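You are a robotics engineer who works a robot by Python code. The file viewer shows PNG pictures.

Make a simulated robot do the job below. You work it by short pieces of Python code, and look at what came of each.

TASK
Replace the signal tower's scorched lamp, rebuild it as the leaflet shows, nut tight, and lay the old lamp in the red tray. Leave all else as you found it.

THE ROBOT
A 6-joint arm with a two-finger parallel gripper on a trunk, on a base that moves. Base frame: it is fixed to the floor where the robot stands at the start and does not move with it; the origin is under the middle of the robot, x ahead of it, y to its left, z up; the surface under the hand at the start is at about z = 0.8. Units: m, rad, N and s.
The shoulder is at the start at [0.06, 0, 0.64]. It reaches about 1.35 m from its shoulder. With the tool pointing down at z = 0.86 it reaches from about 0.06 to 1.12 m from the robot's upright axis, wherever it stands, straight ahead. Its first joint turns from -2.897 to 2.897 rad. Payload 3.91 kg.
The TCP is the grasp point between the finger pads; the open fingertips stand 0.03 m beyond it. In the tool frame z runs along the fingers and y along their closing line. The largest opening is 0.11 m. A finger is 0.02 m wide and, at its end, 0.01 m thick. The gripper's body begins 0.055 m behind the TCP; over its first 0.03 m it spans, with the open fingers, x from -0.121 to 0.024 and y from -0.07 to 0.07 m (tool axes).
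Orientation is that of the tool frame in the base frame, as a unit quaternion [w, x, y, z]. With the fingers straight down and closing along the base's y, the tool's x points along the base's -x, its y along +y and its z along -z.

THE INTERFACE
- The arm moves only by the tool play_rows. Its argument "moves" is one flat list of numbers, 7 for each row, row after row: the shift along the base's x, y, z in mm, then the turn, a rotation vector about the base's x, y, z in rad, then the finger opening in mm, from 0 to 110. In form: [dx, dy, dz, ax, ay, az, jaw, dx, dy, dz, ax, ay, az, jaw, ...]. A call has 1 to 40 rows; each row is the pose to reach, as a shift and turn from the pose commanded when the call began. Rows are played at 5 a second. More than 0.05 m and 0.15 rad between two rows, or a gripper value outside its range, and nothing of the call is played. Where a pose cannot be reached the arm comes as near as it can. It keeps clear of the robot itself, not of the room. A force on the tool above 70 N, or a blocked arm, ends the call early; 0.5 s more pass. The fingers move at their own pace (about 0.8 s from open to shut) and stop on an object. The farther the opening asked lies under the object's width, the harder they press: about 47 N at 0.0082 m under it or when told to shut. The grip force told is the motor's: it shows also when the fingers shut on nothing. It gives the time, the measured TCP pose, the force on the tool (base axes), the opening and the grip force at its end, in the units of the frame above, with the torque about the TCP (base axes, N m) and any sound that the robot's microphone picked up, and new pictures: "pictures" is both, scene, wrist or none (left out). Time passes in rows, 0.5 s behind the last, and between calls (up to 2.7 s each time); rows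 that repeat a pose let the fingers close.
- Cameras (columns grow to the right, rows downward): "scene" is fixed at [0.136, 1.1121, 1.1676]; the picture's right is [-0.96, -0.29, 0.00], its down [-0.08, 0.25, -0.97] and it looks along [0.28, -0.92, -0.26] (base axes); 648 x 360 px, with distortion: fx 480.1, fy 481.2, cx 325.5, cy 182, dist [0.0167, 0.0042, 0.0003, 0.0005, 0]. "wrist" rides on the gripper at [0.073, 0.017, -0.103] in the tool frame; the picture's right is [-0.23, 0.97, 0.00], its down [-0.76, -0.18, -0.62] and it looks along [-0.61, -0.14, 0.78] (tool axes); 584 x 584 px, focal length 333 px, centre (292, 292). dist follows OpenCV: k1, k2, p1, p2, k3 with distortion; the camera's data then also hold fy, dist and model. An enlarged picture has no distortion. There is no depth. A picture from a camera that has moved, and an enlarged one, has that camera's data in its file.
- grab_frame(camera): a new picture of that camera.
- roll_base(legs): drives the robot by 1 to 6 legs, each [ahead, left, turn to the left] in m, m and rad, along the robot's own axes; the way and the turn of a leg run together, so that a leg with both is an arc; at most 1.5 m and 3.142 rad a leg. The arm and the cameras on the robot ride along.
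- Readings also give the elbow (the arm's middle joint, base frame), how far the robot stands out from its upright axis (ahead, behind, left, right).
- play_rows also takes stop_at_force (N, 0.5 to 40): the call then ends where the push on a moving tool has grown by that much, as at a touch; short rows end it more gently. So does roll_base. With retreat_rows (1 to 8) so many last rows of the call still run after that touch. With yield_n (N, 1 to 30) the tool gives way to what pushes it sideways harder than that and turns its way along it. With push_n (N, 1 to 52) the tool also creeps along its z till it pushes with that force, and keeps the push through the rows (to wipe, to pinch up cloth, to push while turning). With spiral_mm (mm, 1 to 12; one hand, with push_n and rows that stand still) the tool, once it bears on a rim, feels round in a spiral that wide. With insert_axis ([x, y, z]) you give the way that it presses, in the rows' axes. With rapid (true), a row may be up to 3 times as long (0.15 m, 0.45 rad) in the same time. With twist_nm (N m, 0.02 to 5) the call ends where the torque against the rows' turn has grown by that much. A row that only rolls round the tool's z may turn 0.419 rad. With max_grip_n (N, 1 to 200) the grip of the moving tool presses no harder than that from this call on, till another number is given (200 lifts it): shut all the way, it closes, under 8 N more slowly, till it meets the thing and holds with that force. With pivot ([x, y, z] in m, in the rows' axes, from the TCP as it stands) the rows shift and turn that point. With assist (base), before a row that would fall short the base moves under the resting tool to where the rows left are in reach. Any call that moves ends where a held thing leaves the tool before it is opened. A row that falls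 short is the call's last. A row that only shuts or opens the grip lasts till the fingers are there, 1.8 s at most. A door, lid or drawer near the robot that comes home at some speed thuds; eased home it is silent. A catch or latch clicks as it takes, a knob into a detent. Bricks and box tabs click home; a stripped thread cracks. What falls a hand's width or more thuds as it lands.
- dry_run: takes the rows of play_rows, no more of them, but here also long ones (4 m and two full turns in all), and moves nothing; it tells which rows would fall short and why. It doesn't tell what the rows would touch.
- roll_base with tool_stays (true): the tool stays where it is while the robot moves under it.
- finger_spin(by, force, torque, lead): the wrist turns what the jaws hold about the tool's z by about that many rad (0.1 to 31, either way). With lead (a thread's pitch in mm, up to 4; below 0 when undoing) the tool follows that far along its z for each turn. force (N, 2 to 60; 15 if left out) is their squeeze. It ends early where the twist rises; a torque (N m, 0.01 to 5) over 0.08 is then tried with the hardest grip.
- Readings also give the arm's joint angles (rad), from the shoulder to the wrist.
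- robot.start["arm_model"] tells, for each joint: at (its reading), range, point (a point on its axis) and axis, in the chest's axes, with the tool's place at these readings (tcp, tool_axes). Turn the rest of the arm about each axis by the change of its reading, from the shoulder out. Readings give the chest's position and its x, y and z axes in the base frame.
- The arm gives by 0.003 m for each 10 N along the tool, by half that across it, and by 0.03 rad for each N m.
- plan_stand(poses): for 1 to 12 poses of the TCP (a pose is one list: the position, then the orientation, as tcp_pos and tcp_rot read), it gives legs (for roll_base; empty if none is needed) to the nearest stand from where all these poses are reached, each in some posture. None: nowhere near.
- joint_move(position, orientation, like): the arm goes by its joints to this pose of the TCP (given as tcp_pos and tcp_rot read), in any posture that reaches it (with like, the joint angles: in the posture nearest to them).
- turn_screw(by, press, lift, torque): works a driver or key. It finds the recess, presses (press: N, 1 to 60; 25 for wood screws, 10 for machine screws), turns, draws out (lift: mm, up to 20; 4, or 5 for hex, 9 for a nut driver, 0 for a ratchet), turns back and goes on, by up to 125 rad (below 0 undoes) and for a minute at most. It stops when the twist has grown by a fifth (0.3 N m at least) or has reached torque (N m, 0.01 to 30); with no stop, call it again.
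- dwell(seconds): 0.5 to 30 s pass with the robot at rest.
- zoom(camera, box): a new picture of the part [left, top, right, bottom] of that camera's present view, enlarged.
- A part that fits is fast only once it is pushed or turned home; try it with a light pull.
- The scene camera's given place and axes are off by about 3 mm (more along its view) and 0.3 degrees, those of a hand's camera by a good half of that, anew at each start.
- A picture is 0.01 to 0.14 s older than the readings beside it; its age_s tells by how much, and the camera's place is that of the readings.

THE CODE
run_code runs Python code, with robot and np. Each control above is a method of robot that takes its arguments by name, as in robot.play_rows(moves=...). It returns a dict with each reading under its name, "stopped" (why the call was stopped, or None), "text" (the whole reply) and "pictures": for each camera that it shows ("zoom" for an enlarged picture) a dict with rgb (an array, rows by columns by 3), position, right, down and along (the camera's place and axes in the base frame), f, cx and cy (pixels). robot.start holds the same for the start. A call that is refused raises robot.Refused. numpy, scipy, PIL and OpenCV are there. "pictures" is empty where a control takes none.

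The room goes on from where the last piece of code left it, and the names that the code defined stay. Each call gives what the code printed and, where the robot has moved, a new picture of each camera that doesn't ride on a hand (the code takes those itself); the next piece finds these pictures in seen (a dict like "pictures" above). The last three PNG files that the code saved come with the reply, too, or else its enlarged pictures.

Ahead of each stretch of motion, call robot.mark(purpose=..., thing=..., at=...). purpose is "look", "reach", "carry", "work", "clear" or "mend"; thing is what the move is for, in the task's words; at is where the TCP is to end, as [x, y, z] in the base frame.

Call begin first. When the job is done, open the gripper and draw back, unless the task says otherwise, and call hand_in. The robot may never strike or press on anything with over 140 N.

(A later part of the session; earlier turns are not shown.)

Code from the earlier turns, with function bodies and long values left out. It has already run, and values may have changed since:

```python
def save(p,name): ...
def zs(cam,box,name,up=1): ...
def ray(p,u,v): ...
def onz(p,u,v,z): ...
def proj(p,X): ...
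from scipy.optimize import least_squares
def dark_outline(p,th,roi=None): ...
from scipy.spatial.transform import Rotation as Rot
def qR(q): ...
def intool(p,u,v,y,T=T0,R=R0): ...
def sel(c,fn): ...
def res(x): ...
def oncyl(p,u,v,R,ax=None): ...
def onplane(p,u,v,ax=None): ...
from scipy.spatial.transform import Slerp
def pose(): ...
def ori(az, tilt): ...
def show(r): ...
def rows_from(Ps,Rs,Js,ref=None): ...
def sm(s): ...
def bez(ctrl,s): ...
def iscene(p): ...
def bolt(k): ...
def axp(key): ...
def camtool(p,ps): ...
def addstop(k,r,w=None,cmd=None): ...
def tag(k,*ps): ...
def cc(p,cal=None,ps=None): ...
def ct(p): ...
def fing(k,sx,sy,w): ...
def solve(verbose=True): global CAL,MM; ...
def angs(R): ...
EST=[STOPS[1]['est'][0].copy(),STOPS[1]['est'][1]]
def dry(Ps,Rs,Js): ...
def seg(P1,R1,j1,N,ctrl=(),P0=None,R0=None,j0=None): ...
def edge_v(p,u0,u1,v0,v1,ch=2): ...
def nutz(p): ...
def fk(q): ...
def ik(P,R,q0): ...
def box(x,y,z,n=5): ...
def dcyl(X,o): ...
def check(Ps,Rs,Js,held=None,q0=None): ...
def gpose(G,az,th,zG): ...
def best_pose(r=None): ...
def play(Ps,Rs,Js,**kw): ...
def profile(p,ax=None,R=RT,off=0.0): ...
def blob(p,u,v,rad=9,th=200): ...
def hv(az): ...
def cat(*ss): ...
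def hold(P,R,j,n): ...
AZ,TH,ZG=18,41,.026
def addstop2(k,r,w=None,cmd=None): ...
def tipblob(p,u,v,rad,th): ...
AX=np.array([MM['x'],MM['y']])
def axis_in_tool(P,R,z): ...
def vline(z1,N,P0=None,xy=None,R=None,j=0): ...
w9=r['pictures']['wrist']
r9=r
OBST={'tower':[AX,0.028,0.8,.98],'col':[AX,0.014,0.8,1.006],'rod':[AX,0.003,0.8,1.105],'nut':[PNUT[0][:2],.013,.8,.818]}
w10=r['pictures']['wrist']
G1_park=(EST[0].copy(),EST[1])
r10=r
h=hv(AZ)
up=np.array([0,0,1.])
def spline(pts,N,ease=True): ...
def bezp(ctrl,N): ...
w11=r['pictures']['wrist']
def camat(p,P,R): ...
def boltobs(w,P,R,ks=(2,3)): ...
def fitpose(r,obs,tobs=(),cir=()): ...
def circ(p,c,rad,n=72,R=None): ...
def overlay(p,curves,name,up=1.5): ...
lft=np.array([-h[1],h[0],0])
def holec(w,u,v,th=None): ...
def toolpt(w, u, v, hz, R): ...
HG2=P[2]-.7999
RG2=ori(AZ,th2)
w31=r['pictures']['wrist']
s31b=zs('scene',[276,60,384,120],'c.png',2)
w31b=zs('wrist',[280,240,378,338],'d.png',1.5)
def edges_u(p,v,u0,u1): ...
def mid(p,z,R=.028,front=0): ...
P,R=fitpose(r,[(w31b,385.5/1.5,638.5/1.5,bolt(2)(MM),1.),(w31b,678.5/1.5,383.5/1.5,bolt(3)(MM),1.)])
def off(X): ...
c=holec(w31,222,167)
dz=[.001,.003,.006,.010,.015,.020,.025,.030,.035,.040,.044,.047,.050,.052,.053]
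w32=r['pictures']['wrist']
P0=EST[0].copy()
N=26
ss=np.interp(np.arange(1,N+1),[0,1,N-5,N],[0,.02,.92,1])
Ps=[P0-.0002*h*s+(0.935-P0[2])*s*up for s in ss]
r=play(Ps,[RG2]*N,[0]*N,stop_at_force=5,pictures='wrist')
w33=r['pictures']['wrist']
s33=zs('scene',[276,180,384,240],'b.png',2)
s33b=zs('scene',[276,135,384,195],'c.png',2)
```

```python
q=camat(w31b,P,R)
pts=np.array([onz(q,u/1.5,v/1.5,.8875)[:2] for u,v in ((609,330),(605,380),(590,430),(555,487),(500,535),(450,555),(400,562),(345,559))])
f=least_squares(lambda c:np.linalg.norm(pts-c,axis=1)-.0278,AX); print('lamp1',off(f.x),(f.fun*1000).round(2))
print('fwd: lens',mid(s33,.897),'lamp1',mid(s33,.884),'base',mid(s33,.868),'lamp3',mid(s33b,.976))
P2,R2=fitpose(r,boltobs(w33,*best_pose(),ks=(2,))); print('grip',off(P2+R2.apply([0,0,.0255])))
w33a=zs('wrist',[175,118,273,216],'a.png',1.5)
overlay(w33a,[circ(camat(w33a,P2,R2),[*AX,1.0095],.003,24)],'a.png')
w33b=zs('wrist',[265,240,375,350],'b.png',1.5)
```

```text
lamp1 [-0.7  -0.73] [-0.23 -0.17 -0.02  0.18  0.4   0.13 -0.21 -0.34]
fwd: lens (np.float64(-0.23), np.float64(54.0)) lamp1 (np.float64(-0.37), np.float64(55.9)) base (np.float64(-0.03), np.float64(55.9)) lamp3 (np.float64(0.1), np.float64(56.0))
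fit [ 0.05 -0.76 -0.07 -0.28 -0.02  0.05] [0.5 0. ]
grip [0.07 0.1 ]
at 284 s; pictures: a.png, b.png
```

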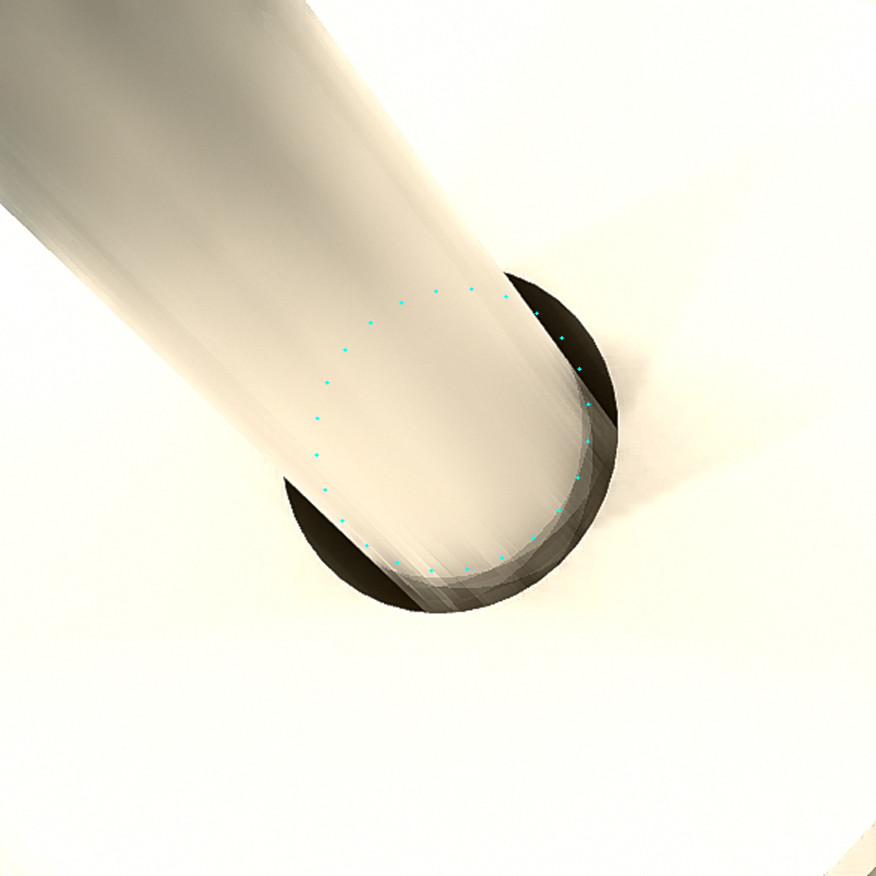

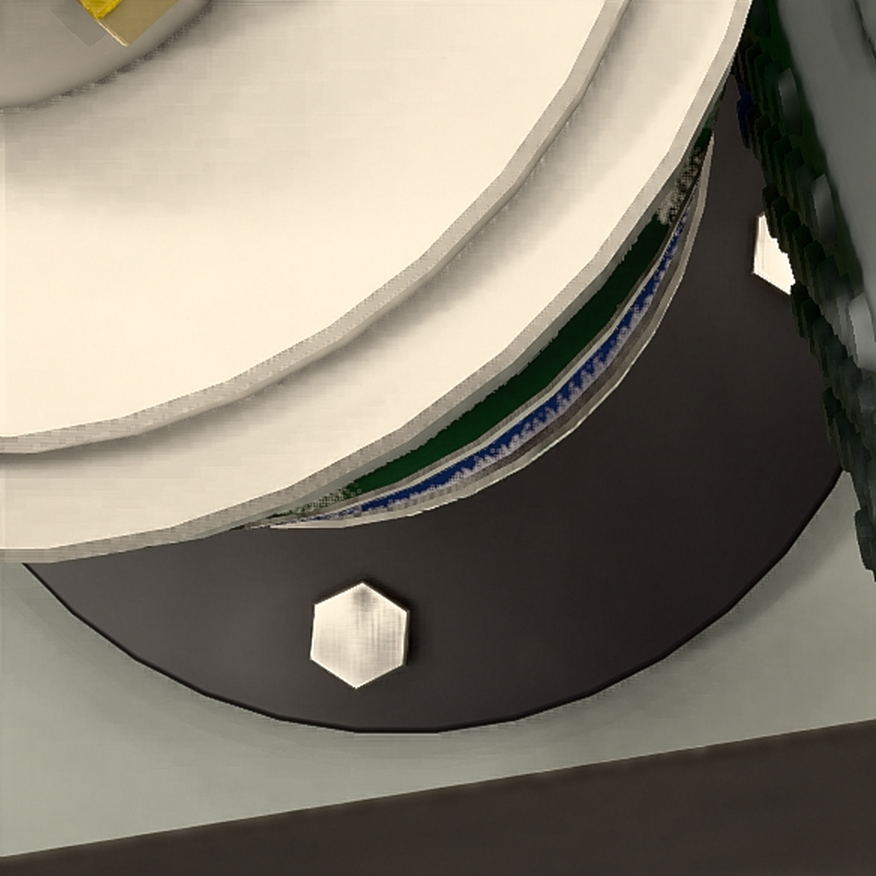

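```python
P0=EST[0].copy(); d=-.0009*h-.0005*lft
Ps=[P0+.0006*up+.5*d,P0+.0006*up+d,P0+d]+[P0+d-z*up for z in (.001,.0025,.004,.0055,.007,.008)]
robot.mark(purpose='work',thing='blue lens onto the new lamp',at=(P0+d-.0045*up).round(4).tolist())
r=play(Ps,[EST[1]]*9,[0]*9,stop_at_force=5,pictures='wrist'); r34=r
s34=zs('scene',[276,180,384,240],'b.png',2)
print(profile(s34,off=-.02),profile(s34,off=.02))
```

```text
t 285.8 tcp [0.3539 0.3279 0.9385] az 18.08 tilt 40.85 roll 0.08 F [0.3, 1.2, 0.5] T [-0.07, 0.02, 0.02] w 0.0542 g 23.6 stopped stopped in row 8: the force on the tool changed by as much as was asked; the commanded pose now lies on the row's line, as far along as the tool got
  q [-1.049, -0.436, 0.0, 2.279, -0.635, 0.838, -2.084]
   ["joints allow a turn about the tool's z of: [5.061, -0.873]", "stopped in row 8: the force on the tool changed by as much as was asked; the commanded pose now lies on the row's line, as far along as the tool got"]
  best [0.3543 0.3286 0.9384] [18.05 40.86  0.11] best-est mm [0. 0. 0.]
[0.8581 0.8801 0.8885 0.9246 0.9322] [0.8583 0.8799 0.8884 0.9312 0.9533 0.9548]
at 286 s; pictures: scene, b.png
```

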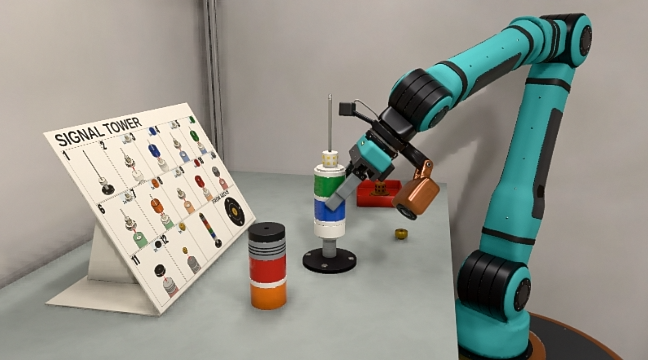

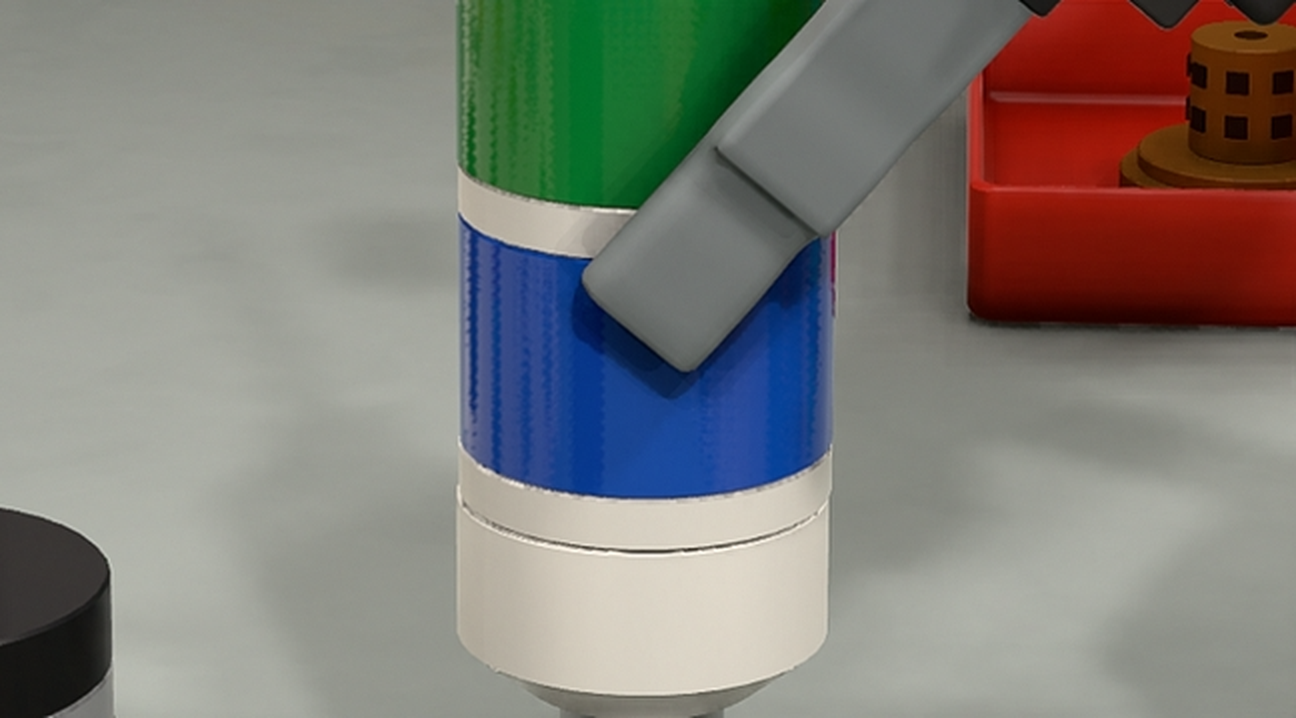

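```python
OBST.update(tower=[AX,.028,.8,.98],col=[AX,.014,.8,1.006])
a=EST[0].copy(); Pk=G1_park[0]+[0,0,.0002]-.0007*lft; Rk=ori(18.1,41.0)
N=20
Ps,ss=bezp([a,a-.05*h,a-.10*h,a-.13*h,Pk-.12*h+.05*up,Pk-.07*h+.02*up,Pk],N)
sl=Slerp([0,1],Rot.concatenate([EST[1],Rk])); Rs=[sl(s) for s in ss]; Js=[78]*N
check(Ps,Rs,Js)
robot.mark(purpose='clear',thing='lower stack',at=(a-.05*h).round(4).tolist())
r=play(*hold(a,EST[1],78,3),pictures='wrist'); w35=r['pictures']['wrist']; r35=r
w35a=zs('wrist',[175,118,273,216],'c.png',1.5)
s35=zs('scene',[276,135,384,195],'b.png',2)
robot.mark(purpose='reach',thing='upper stack: orange lens, lamp, red lens, buzzer, cap',at=Pk.round(4).tolist())
r=play(Ps,Rs,Js,pictures='wrist'); w36=r['pictures']['wrist']; r36=r; save(w36,'a.png')
for w,rr in ((w9,r9),(w10,r10),(w11,r10),(w36,r36)):
    P,R=best_pose(rr); c=holec(w,222,158); print(c,(toolpt(w,c[0],c[1],.120-.0505,R)*1000).round(2))
```

```text
near: [(('orange', 'table'), 6, 19), (('rail', 'G1'), 7, 19), (('fing', 'G1'), 10, 17), (('fing', 'tower'), 11, 0), (('cam', 'rod'), 14, 0), (('rail', 'tower'), 18, 0), (('fing', 'table'), 22, 19), (('rail', 'col'), 22, 0), (('fing', 'col'), 25, 0), (('rail', 'rod'), 33, 0), (('fing', 'rod'), 36, 0), (('side', 'G1'), 45, 19), (('side', 'tower'), 46, 0), (('fing', 'foot'), 48, 12), (('fore', 'tower'), 49, 19)]
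q range [-1.31 -0.51  2.16 -0.83  0.7  -2.08] [-1.05 -0.08  2.33 -0.64  0.98 -1.75] max step 0.07 row mm 24.8
t 286.8 tcp [0.3539 0.3276 0.9386] az 17.93 tilt 40.76 roll 0.03 F [0.3, 0.4, -0.2] T [0.03, 0.05, 0.02] w 0.0785 g 0.1 stopped None
  q [-1.049, -0.436, 0.0, 2.278, -0.634, 0.838, -2.086]
   ['mean force: [-0.17, 0.19, -0.05]', "joints allow a turn about the tool's z of: [5.061, -0.873]"]
  best [0.3543 0.3288 0.9388] [18.04 40.83  0.09] best-est mm [0.  0.1 0.4]
t 291.6 tcp [0.4013 0.4932 0.8518] az 17.99 tilt 40.84 roll 0.15 F [-0.2, -0.6, -0.5] T [0.06, 0.0, 0.01] w 0.0785 g 0.1 stopped None
  q [-1.131, -0.082, 0.0, 2.162, -0.826, 0.709, -1.777]
   ["joints allow a turn about the tool's z of: [4.712, -1.222]"]
  best [0.4014 0.4929 0.8523] [18.09 40.91  0.12] best-est mm [-1.8  0.2  1. ]
[219.78 155.28  36.5   39.51] [17.31 -0.17]
[219.76 155.25  36.8   39.68] [17.57 -0.04]
[224.21 158.14  37.08  39.77] [16.85 -0.77]
[221.12 150.95  36.5   39.44] [18.26 -0.36]
at 292 s; pictures: scene, c.png, b.png, a.png
```

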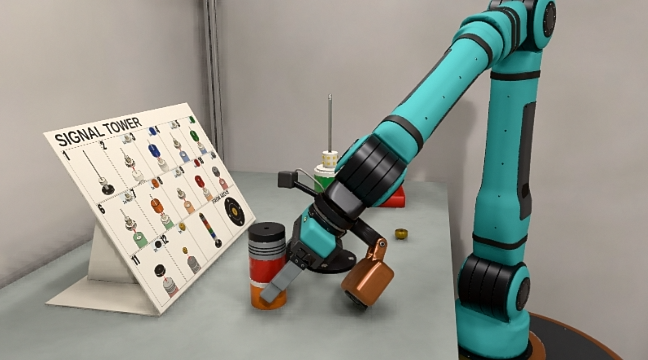

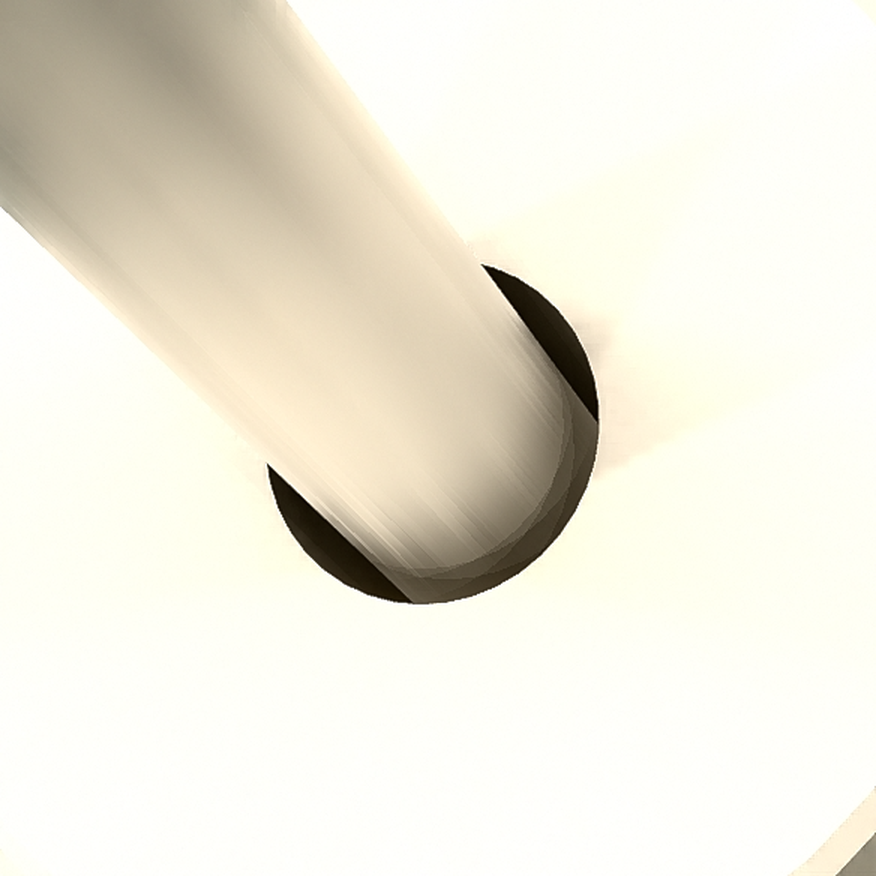

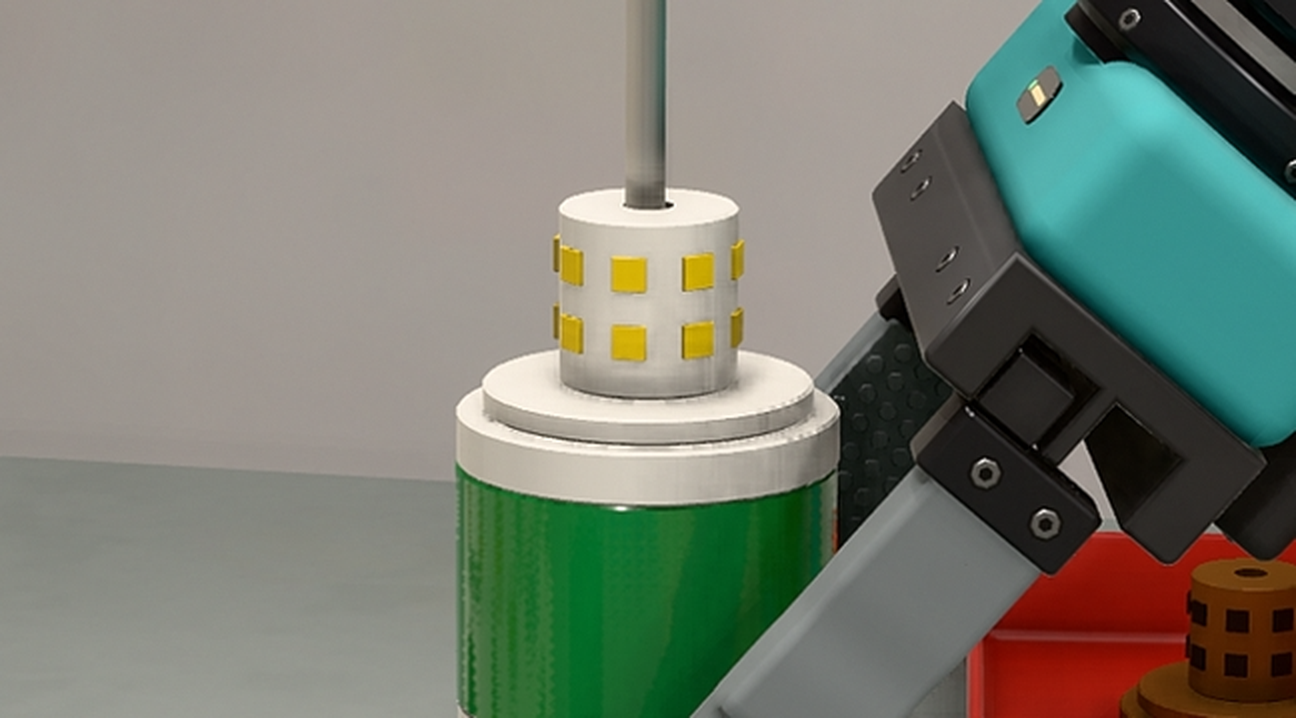

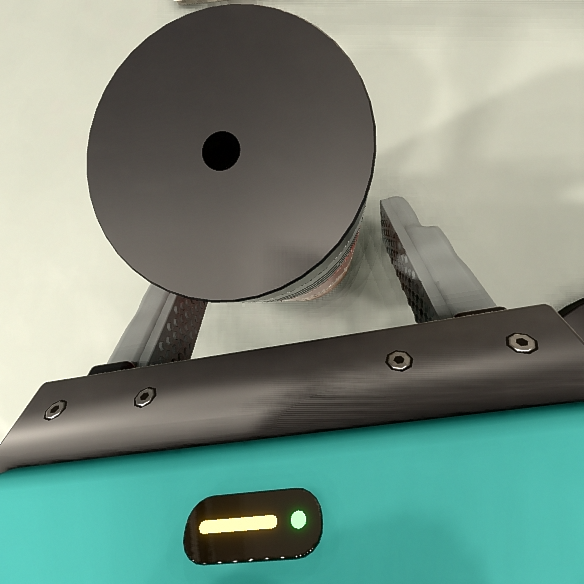

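```python
Pn=EST[0]+.0012*h-.0015*up
r=play([Pn]*6,[EST[1]]*6,[70,62,0,0,0,0],max_grip_n=25,pictures='wrist'); w37=r['pictures']['wrist']; r37=r
P,R=best_pose(); c=holec(w37,222,155); HG1=P[2]-.8004; tp=toolpt(w37,c[0],c[1],.120-HG1,R); print(c,(tp*1000).round(2),HG1)
s37=zs('scene',[200,215,362,305],'b.png',2)
th1=angs(R)[1]; RG1=ori(AZ,th1)
goal=np.r_[AX-(tp[0]+.0002)*h[:2]+.0007*lft[:2],1.105+.005-.036+HG1]; print(goal)
EST[0],EST[1]=P,R; a=P.copy(); N=34
Ps,ss=bezp([a,a+.12*up,a+[0,0,.33],np.r_[goal[:2]+[.035,.11],1.25],np.r_[goal[:2],1.26],np.r_[goal[:2],1.23],np.r_[goal[:2],1.19],np.r_[goal[:2],1.16],goal],N)
Rs=[Slerp([0,1],Rot.concatenate([EST[1],RG1]))(sm((i+1-2)/(N-10))) for i in range(N)]; Js=[0]*N
OBST.pop('G1')
check(Ps,Rs,Js,held=(.028,)); print(np.round(np.c_[np.linalg.norm(np.array(Ps)[-17:,:2]-goal[:2],axis=1),np.array(Ps)[-17:,2]-HG1-1.105],4))
```

```text
t 293.7 tcp [0.4018 0.4929 0.8486] az 17.83 tilt 40.79 roll -0.19 F [0.1, 0.8, -0.7] T [-0.06, 0.02, 0.01] w 0.0538 g 23.3 stopped None
  q [-1.127, -0.082, 0.0, 2.162, -0.826, 0.702, -1.775]
   ['mean force: [-0.27, 0.05, 0.2]', "joints allow a turn about the tool's z of: [4.712, -1.222]"]
  best [0.4029 0.4928 0.8517] [17.78 40.95 -0.23] best-est mm [-1.5 -0.2  1.8]
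[215.7  155.05  36.92  39.88] [18.14  0.68] 0.05129061392985035
[0.3526057  0.32914637 1.12529061]
near: [(('orange', 'table'), 7, 0), (('fing', 'table'), 23, 0), (('fing', 'rod'), 24, 32), (('fore', 'tower'), 49, 0)]
q range [-1.13 -0.44  1.68 -0.82  0.7  -2.37] [-1.05 -0.08  2.16 -0.49  1.27 -1.78] max step 0.04 row mm 23.8
[[ 1.297e-01 -1.640e-02]
 [ 1.186e-01  4.400e-03]
 [ 1.055e-01  2.360e-02]
 [ 9.030e-02  4.060e-02]
 [ 7.300e-02  5.430e-02]
 [ 5.390e-02  6.340e-02]
 [ 3.380e-02  6.560e-02]
 [ 1.640e-02  5.830e-02]
 [ 6.300e-03  4.380e-02]
 [ 2.000e-03  2.810e-02]
 [ 5.000e-04  1.350e-02]
 [ 1.000e-04  6.000e-04]
 [ 0.000e+00 -1.040e-02]
 [ 0.000e+00 -1.910e-02]
 [ 0.000e+00 -2.560e-02]
 [ 0.000e+00 -2.960e-02]
 [ 0.000e+00 -3.100e-02]]
at 294 s; pictures: scene, b.png
```

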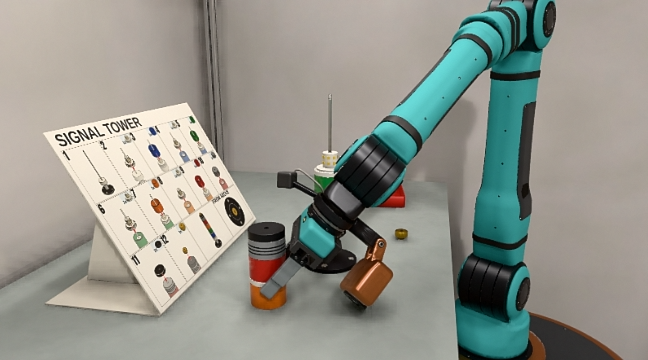

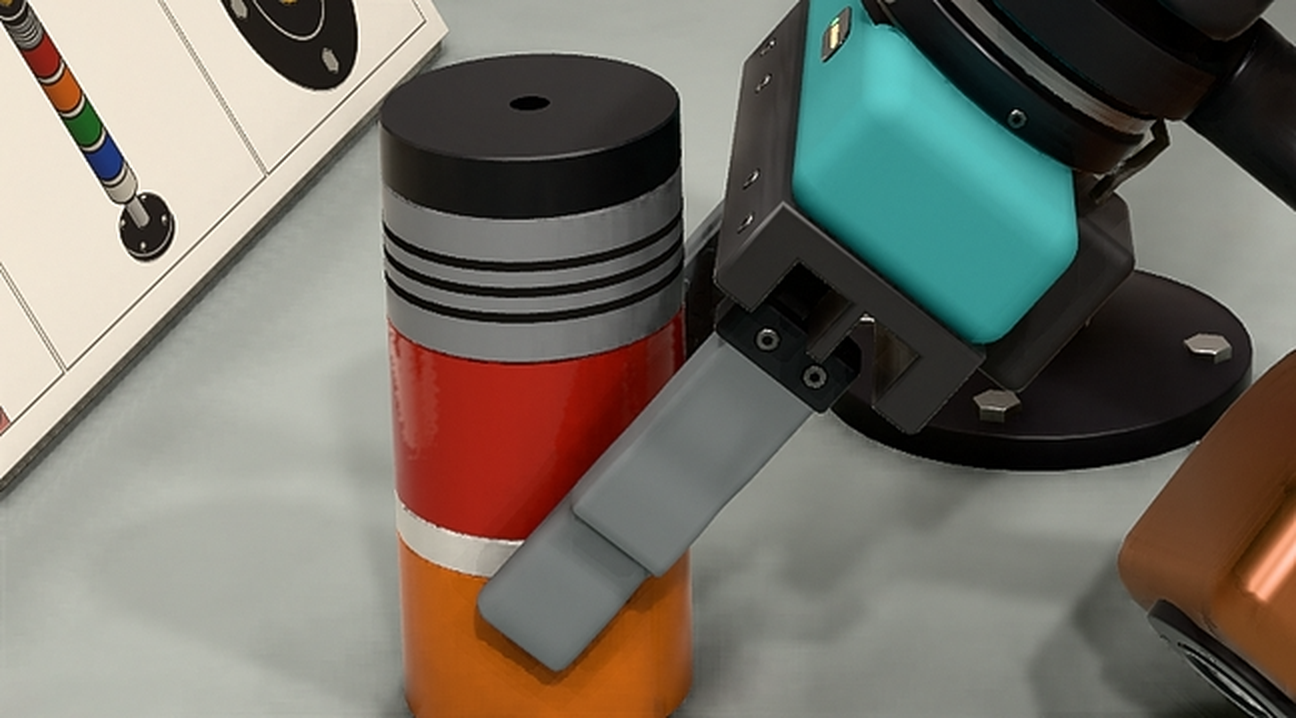

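```python
robot.mark(purpose='carry',thing='upper stack: orange lens, lamp, red lens, buzzer, cap',at=np.r_[goal[:2],.976+HG1].round(4).tolist())
r=play(Ps,Rs,Js,pictures='wrist'); w38=r['pictures']['wrist']; r38=r
s38=zs('scene',[258,30,402,110],'b.png',2); s38b=zs('scene',[276,60,384,120],'c.png',2)
w38b=zs('wrist',[280,240,378,338],'d.png',1.5)
zb=best_pose()[0][2]-HG1; print('zb',zb,'forward offsets: rod',mid(s38b,1.068,.003),[mid(s38b,zb+x) for x in (.004,.015)],[mid(s38,zb+x) for x in (.076,.083,.104,.114)])
c=holec(w38,218,155); print(c, profile(s38b,off=-.02))
P,R=fitpose(r,boltobs(w38b,*best_pose()))
print('top hole',off(onz(camat(w38,P,R),c[0],c[1],P[2]-HG1+.120)),'grip point',off(P+R.apply([0,0,.027])),angs(R))
```

```text
t 301.6 tcp [0.352  0.329  1.1249] az 18.26 tilt 40.73 roll 0.21 F [0.4, 0.0, -0.6] T [-0.04, 0.01, 0.01] w 0.0538 g 23.3 stopped None
  q [-1.054, -0.442, 0.0, 1.943, -0.511, 1.129, -2.306]
   ["joints allow a turn about the tool's z of: [5.236, -0.698]"]
  best [0.3525 0.3295 1.1241] [18.31 40.79  0.23] best-est mm [-0.1  0.3 -1.2]
zb 1.0728078795504266 forward offsets: rod (np.float64(-0.49), np.float64(8.0)) [(np.float64(-0.24), np.float64(55.4)), (np.float64(-0.15), np.float64(55.3))] [(np.float64(-0.05), np.float64(55.8)), (np.float64(0.08), np.float64(56.0)), (np.float64(0.2), np.float64(55.6)), (np.float64(0.39), np.float64(55.9))]
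[223.93 162.8   34.34  37.14] [1.0694 1.1055 1.1132 1.1494 1.1569 1.159 ]
fit [ 0.43 -0.63 -0.   -0.55 -0.38  0.04] [ 0.5 -0.1  0.3 -0.3]
top hole [-1.59  0.24] grip point [-0.46  0.24] [18.35 40.8   0.26]
at 302 s; pictures: scene, b.png, c.png, d.png
```

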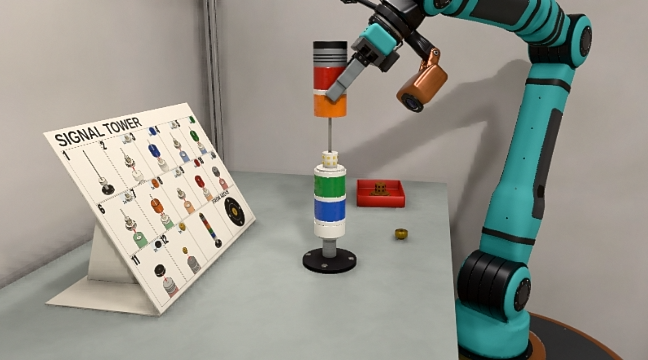

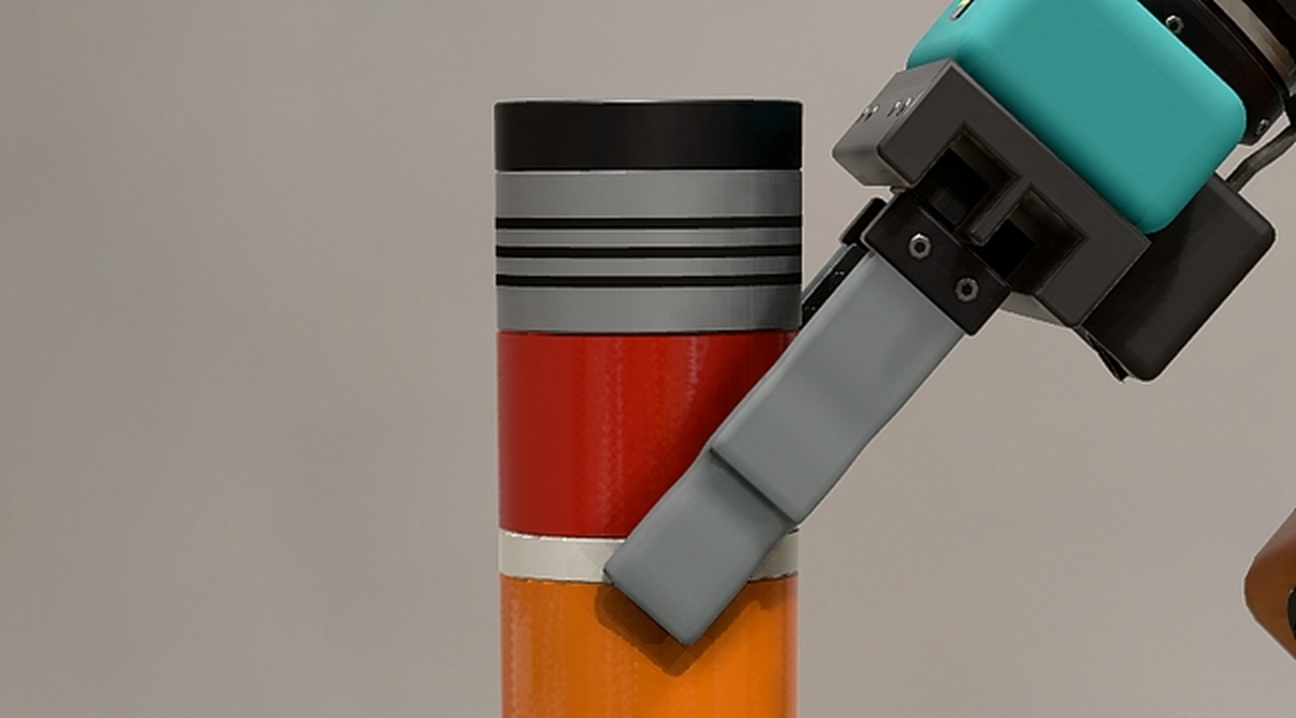

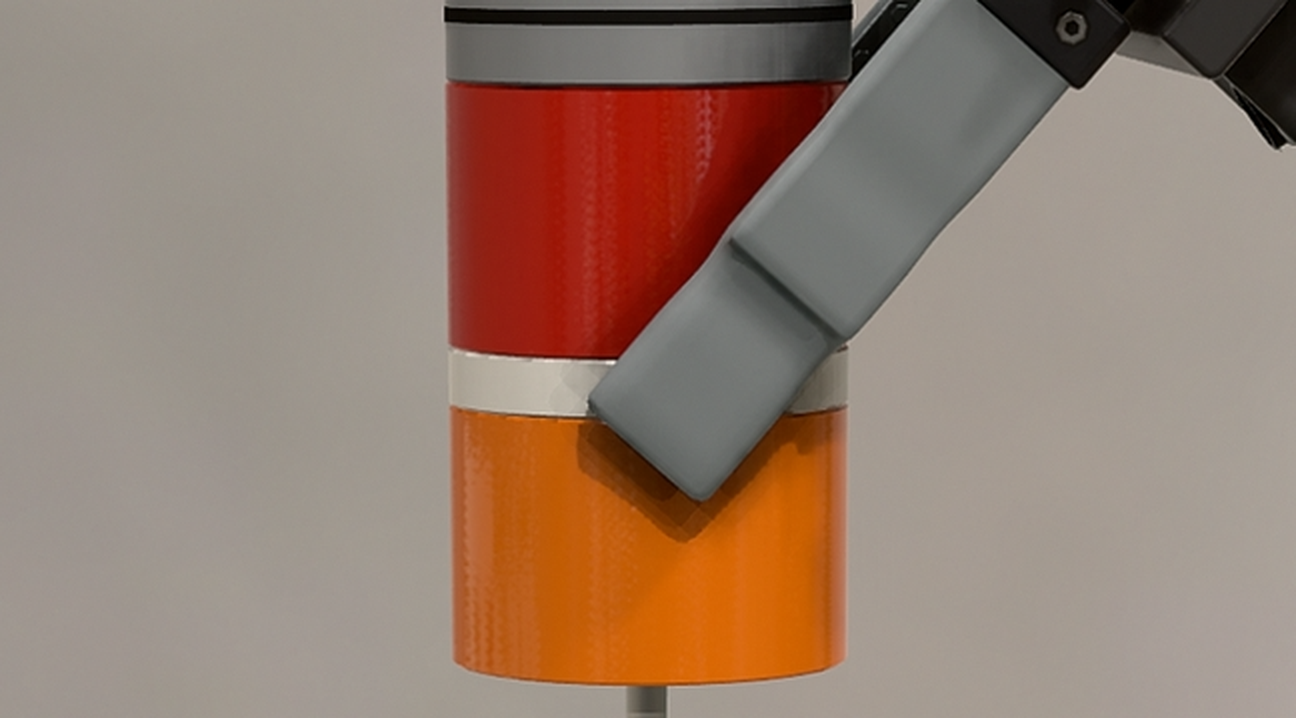

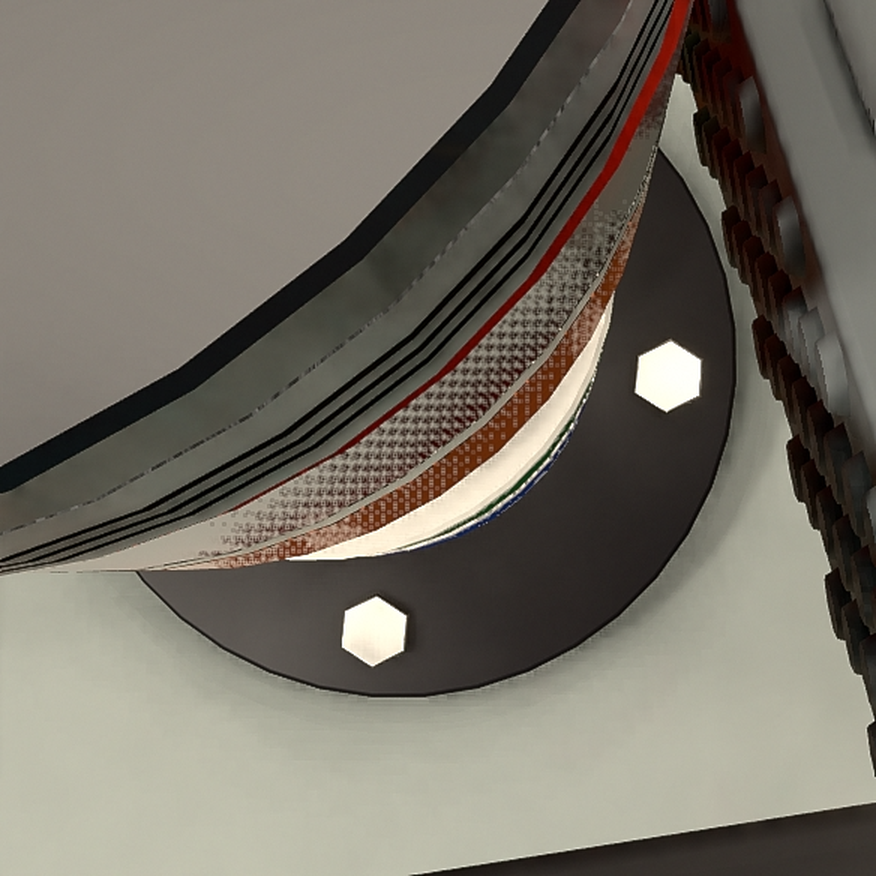

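```python
w39=robot.grab_frame(camera='wrist')['pictures']['wrist']; print(holec(w38,222,160),holec(w39,222,160))
s39=zs('scene',[276,60,384,120],'c.png',2); print(profile(s39,off=-.02))
print('top hole',off(onz(camat(w38,P,R),c[0],c[1],1.0694+.1195)))
```

```text
[223.94 162.78  34.33  37.19] [223.93 162.79  34.31  37.24]
[1.0694 1.1055 1.1132 1.1495 1.1569 1.159 ]
top hole [0.32 1.34]
at 302 s; pictures: c.png
```

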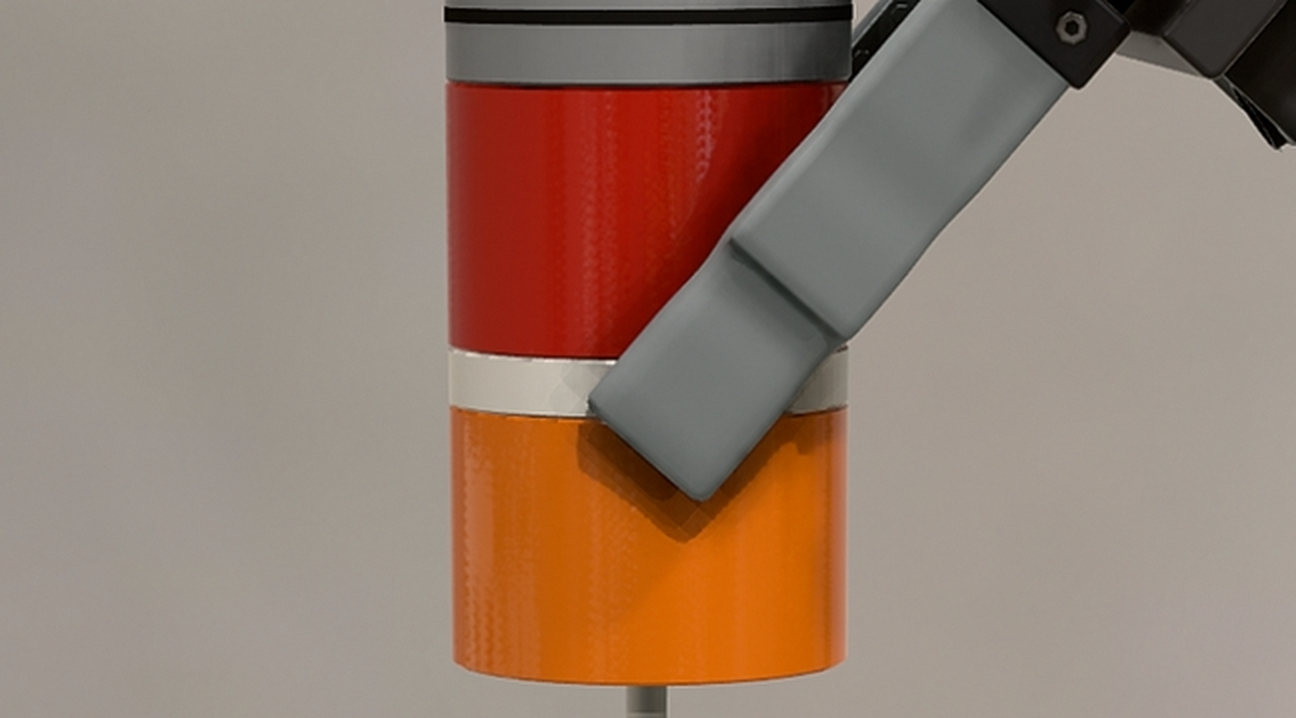

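```python
P0=EST[0].copy(); G0=P0+RG1.apply([0,0,.027]); dz=[.001,.003,.006,.010,.015,.020,.025,.030,.035,.040,.043,.0455,.047,.0477]
def rolled(deg): return Rot.from_rotvec(h*np.radians(deg))*RG1
print(angs(rolled(.5)))
Rs=[rolled(.5*sm((z-.004)/.025)) for z in dz]
Ps=[G0-z*up-.0002*lft*min(1,z/.01)-R_.apply([0,0,.027]) for z,R_ in zip(dz,Rs)]
r=play(Ps,Rs,[0]*len(dz),stop_at_force=4,pictures='wrist'); w40=r['pictures']['wrist']; r40=r
s40=zs('scene',[258,58,402,138],'b.png',2); c=holec(w40,222,160); print(c); save(w40,'a.png'); print(profile(s40,off=-.02))
w40b=zs('wrist',[280,240,378,338],'d.png',1.5)
P,R=fitpose(r,boltobs(w40b,*best_pose()))
zt=profile(s40,off=-.02)
print('top hole',off(onz(camat(w40,P,R),c[0],c[1],P[2]-.0547+.1195)),'grip point',off(P+R.apply([0,0,.027])),angs(R))
```

```text
[17.57 40.95 -0.5 ]
t 303.2 tcp [0.3533 0.3271 1.1152] az 18.26 tilt 40.73 roll 0.21 F [-0.3, 0.4, -1.4] T [-0.01, -0.01, 0.02] w 0.0538 g 24.0 stopped stopped in row 6: the force on the tool changed by as much as was asked; the commanded pose now lies on the row's line, as far along as the tool got
  q [-1.051, -0.445, 0.0, 1.962, -0.513, 1.114, -2.3]
   ["joints allow a turn about the tool's z of: [5.236, -0.698]", "stopped in row 6: the force on the tool changed by as much as was asked; the commanded pose now lies on the row's line, as far along as the tool got"]
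  best [0.3533 0.3283 1.1146] [18.3  40.77  0.22] best-est mm [0. 0. 0.]
[223.93 162.82  34.35  37.27]
[1.0605 1.0967 1.1043 1.1402 1.1481 1.15   1.153  1.1549 1.158  1.16  ]
fit [-0.03 -0.39  0.01 -0.33  0.02  0.02] [ 0.2  0.2  0.2 -0.1]
top hole [0.39 0.37] grip point [-0.44 -0.69] [18.31 40.76  0.24]
at 303 s; pictures: scene, b.png, a.png, d.png
```

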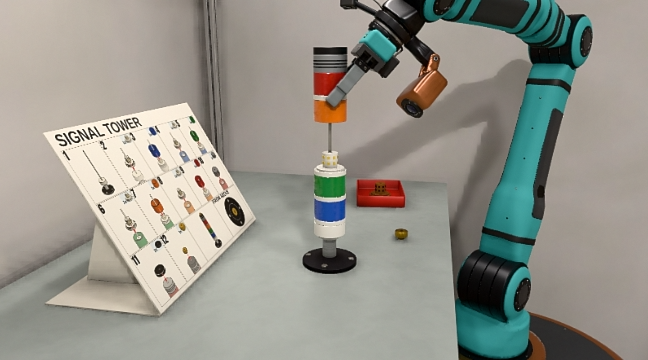

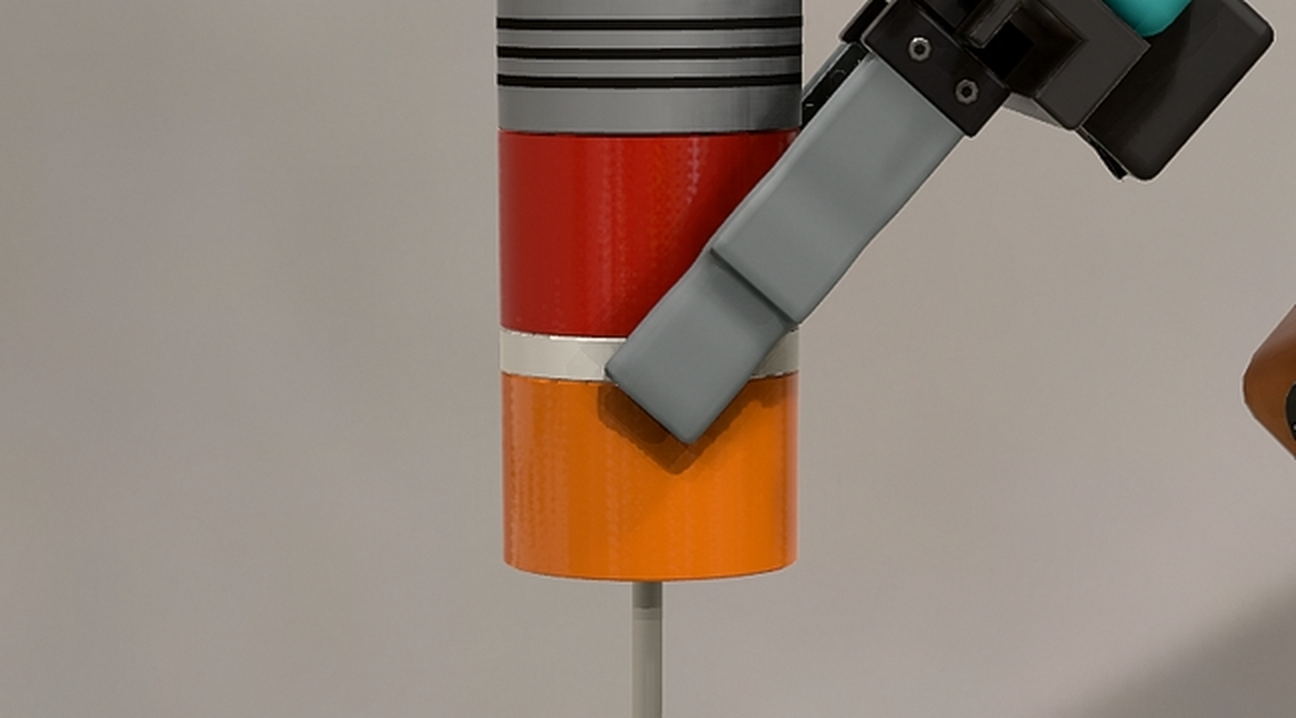

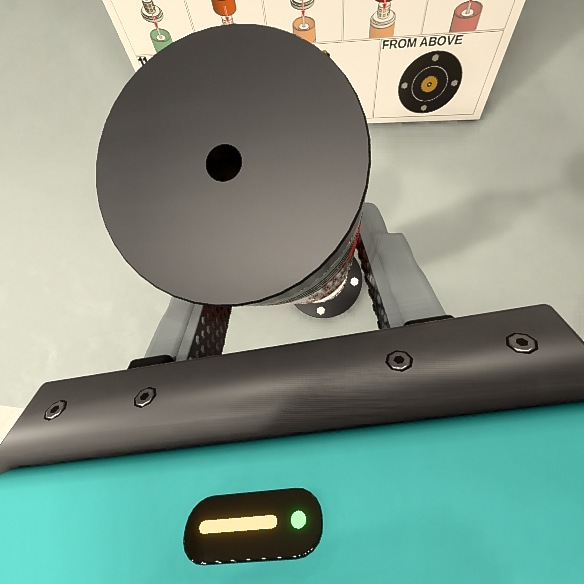

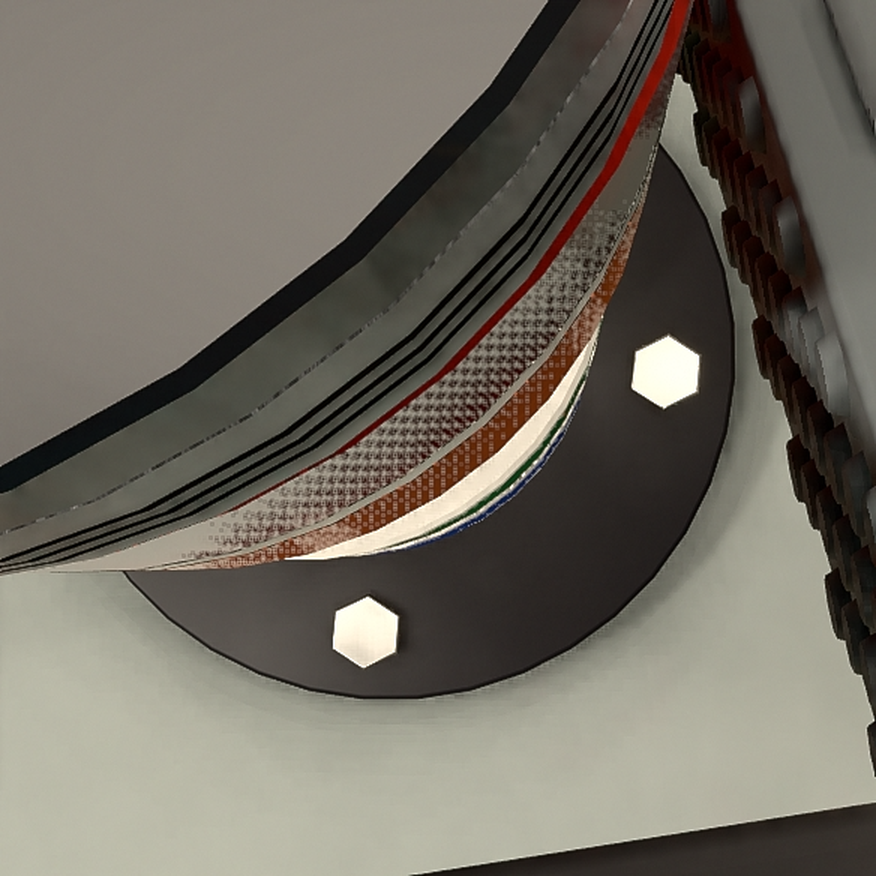

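```python
print([mid(s40,x) for x in (1.066,1.08,1.135,1.145)],mid(s40,1.05,.003))
P0=EST[0].copy(); R_=EST[1]; d=.0007*lft+.0002*h; tot=1.1402-1.1047+.003
dz=[-.0004,-.0002,.001,.003,.007,.012,.017,.022,.027,.031,.034,.0365,tot]
r=play([P0+d*min(1,(i+1)/2)-z*up for i,z in enumerate(dz)],[R_]*len(dz),[0]*len(dz),stop_at_force=4,pictures='wrist'); w41=r['pictures']['wrist']; r41=r
s41=zs('scene',[258,58,402,138],'b.png',2); c=holec(w41,222,160); print(c); save(w41,'a.png'); zt=profile(s41,off=-.02); print(zt)
w41b=zs('wrist',[280,240,378,338],'d.png',1.5)
P,R=fitpose(r,boltobs(w41b,*best_pose()))
print('top hole',off(onz(camat(w41,P,R),c[0],c[1],P[2]-.0545+.1195)),'grip point',off(P+R.apply([0,0,.027])),angs(R))
```

```text
[(np.float64(-0.47), np.float64(55.2)), (np.float64(-0.34), np.float64(55.3)), (np.float64(0.25), np.float64(55.0)), (np.float64(-0.07), np.float64(55.8))] (np.float64(0.04), np.float64(5.7))
t 304.8 tcp [0.3538 0.3287 1.1155] az 18.04 tilt 40.58 roll -0.25 F [-1.8, 0.0, -1.4] T [0.0, 0.07, 0.02] w 0.0538 g 24.2 stopped stopped in row 6: the force on the tool changed by as much as was asked; the commanded pose now lies on the row's line, as far along as the tool got
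  q [-1.045, -0.445, 0.0, 1.96, -0.503, 1.108, -2.304]
   ["joints allow a turn about the tool's z of: [5.236, -0.698]", "stopped in row 6: the force on the tool changed by as much as was asked; the commanded pose now lies on the row's line, as far along as the tool got"]
  best [0.3542 0.329  1.1154] [17.93 40.68 -0.3 ] best-est mm [0. 0. 0.]
[223.91 162.74  34.34  37.21]
[1.0604 1.0967 1.1043 1.1405 1.1482 1.1502 1.1531 1.1552 1.1582 1.1601]
fit [-0.13 -0.64 -0.01 -0.54  0.11  0.01] [0.4 0.1 0.3 0.1]
top hole [ 1.25 -0.14] grip point [ 0.36 -0.38] [17.95 40.66 -0.27]
at 305 s; pictures: scene, b.png, a.png, d.png
```

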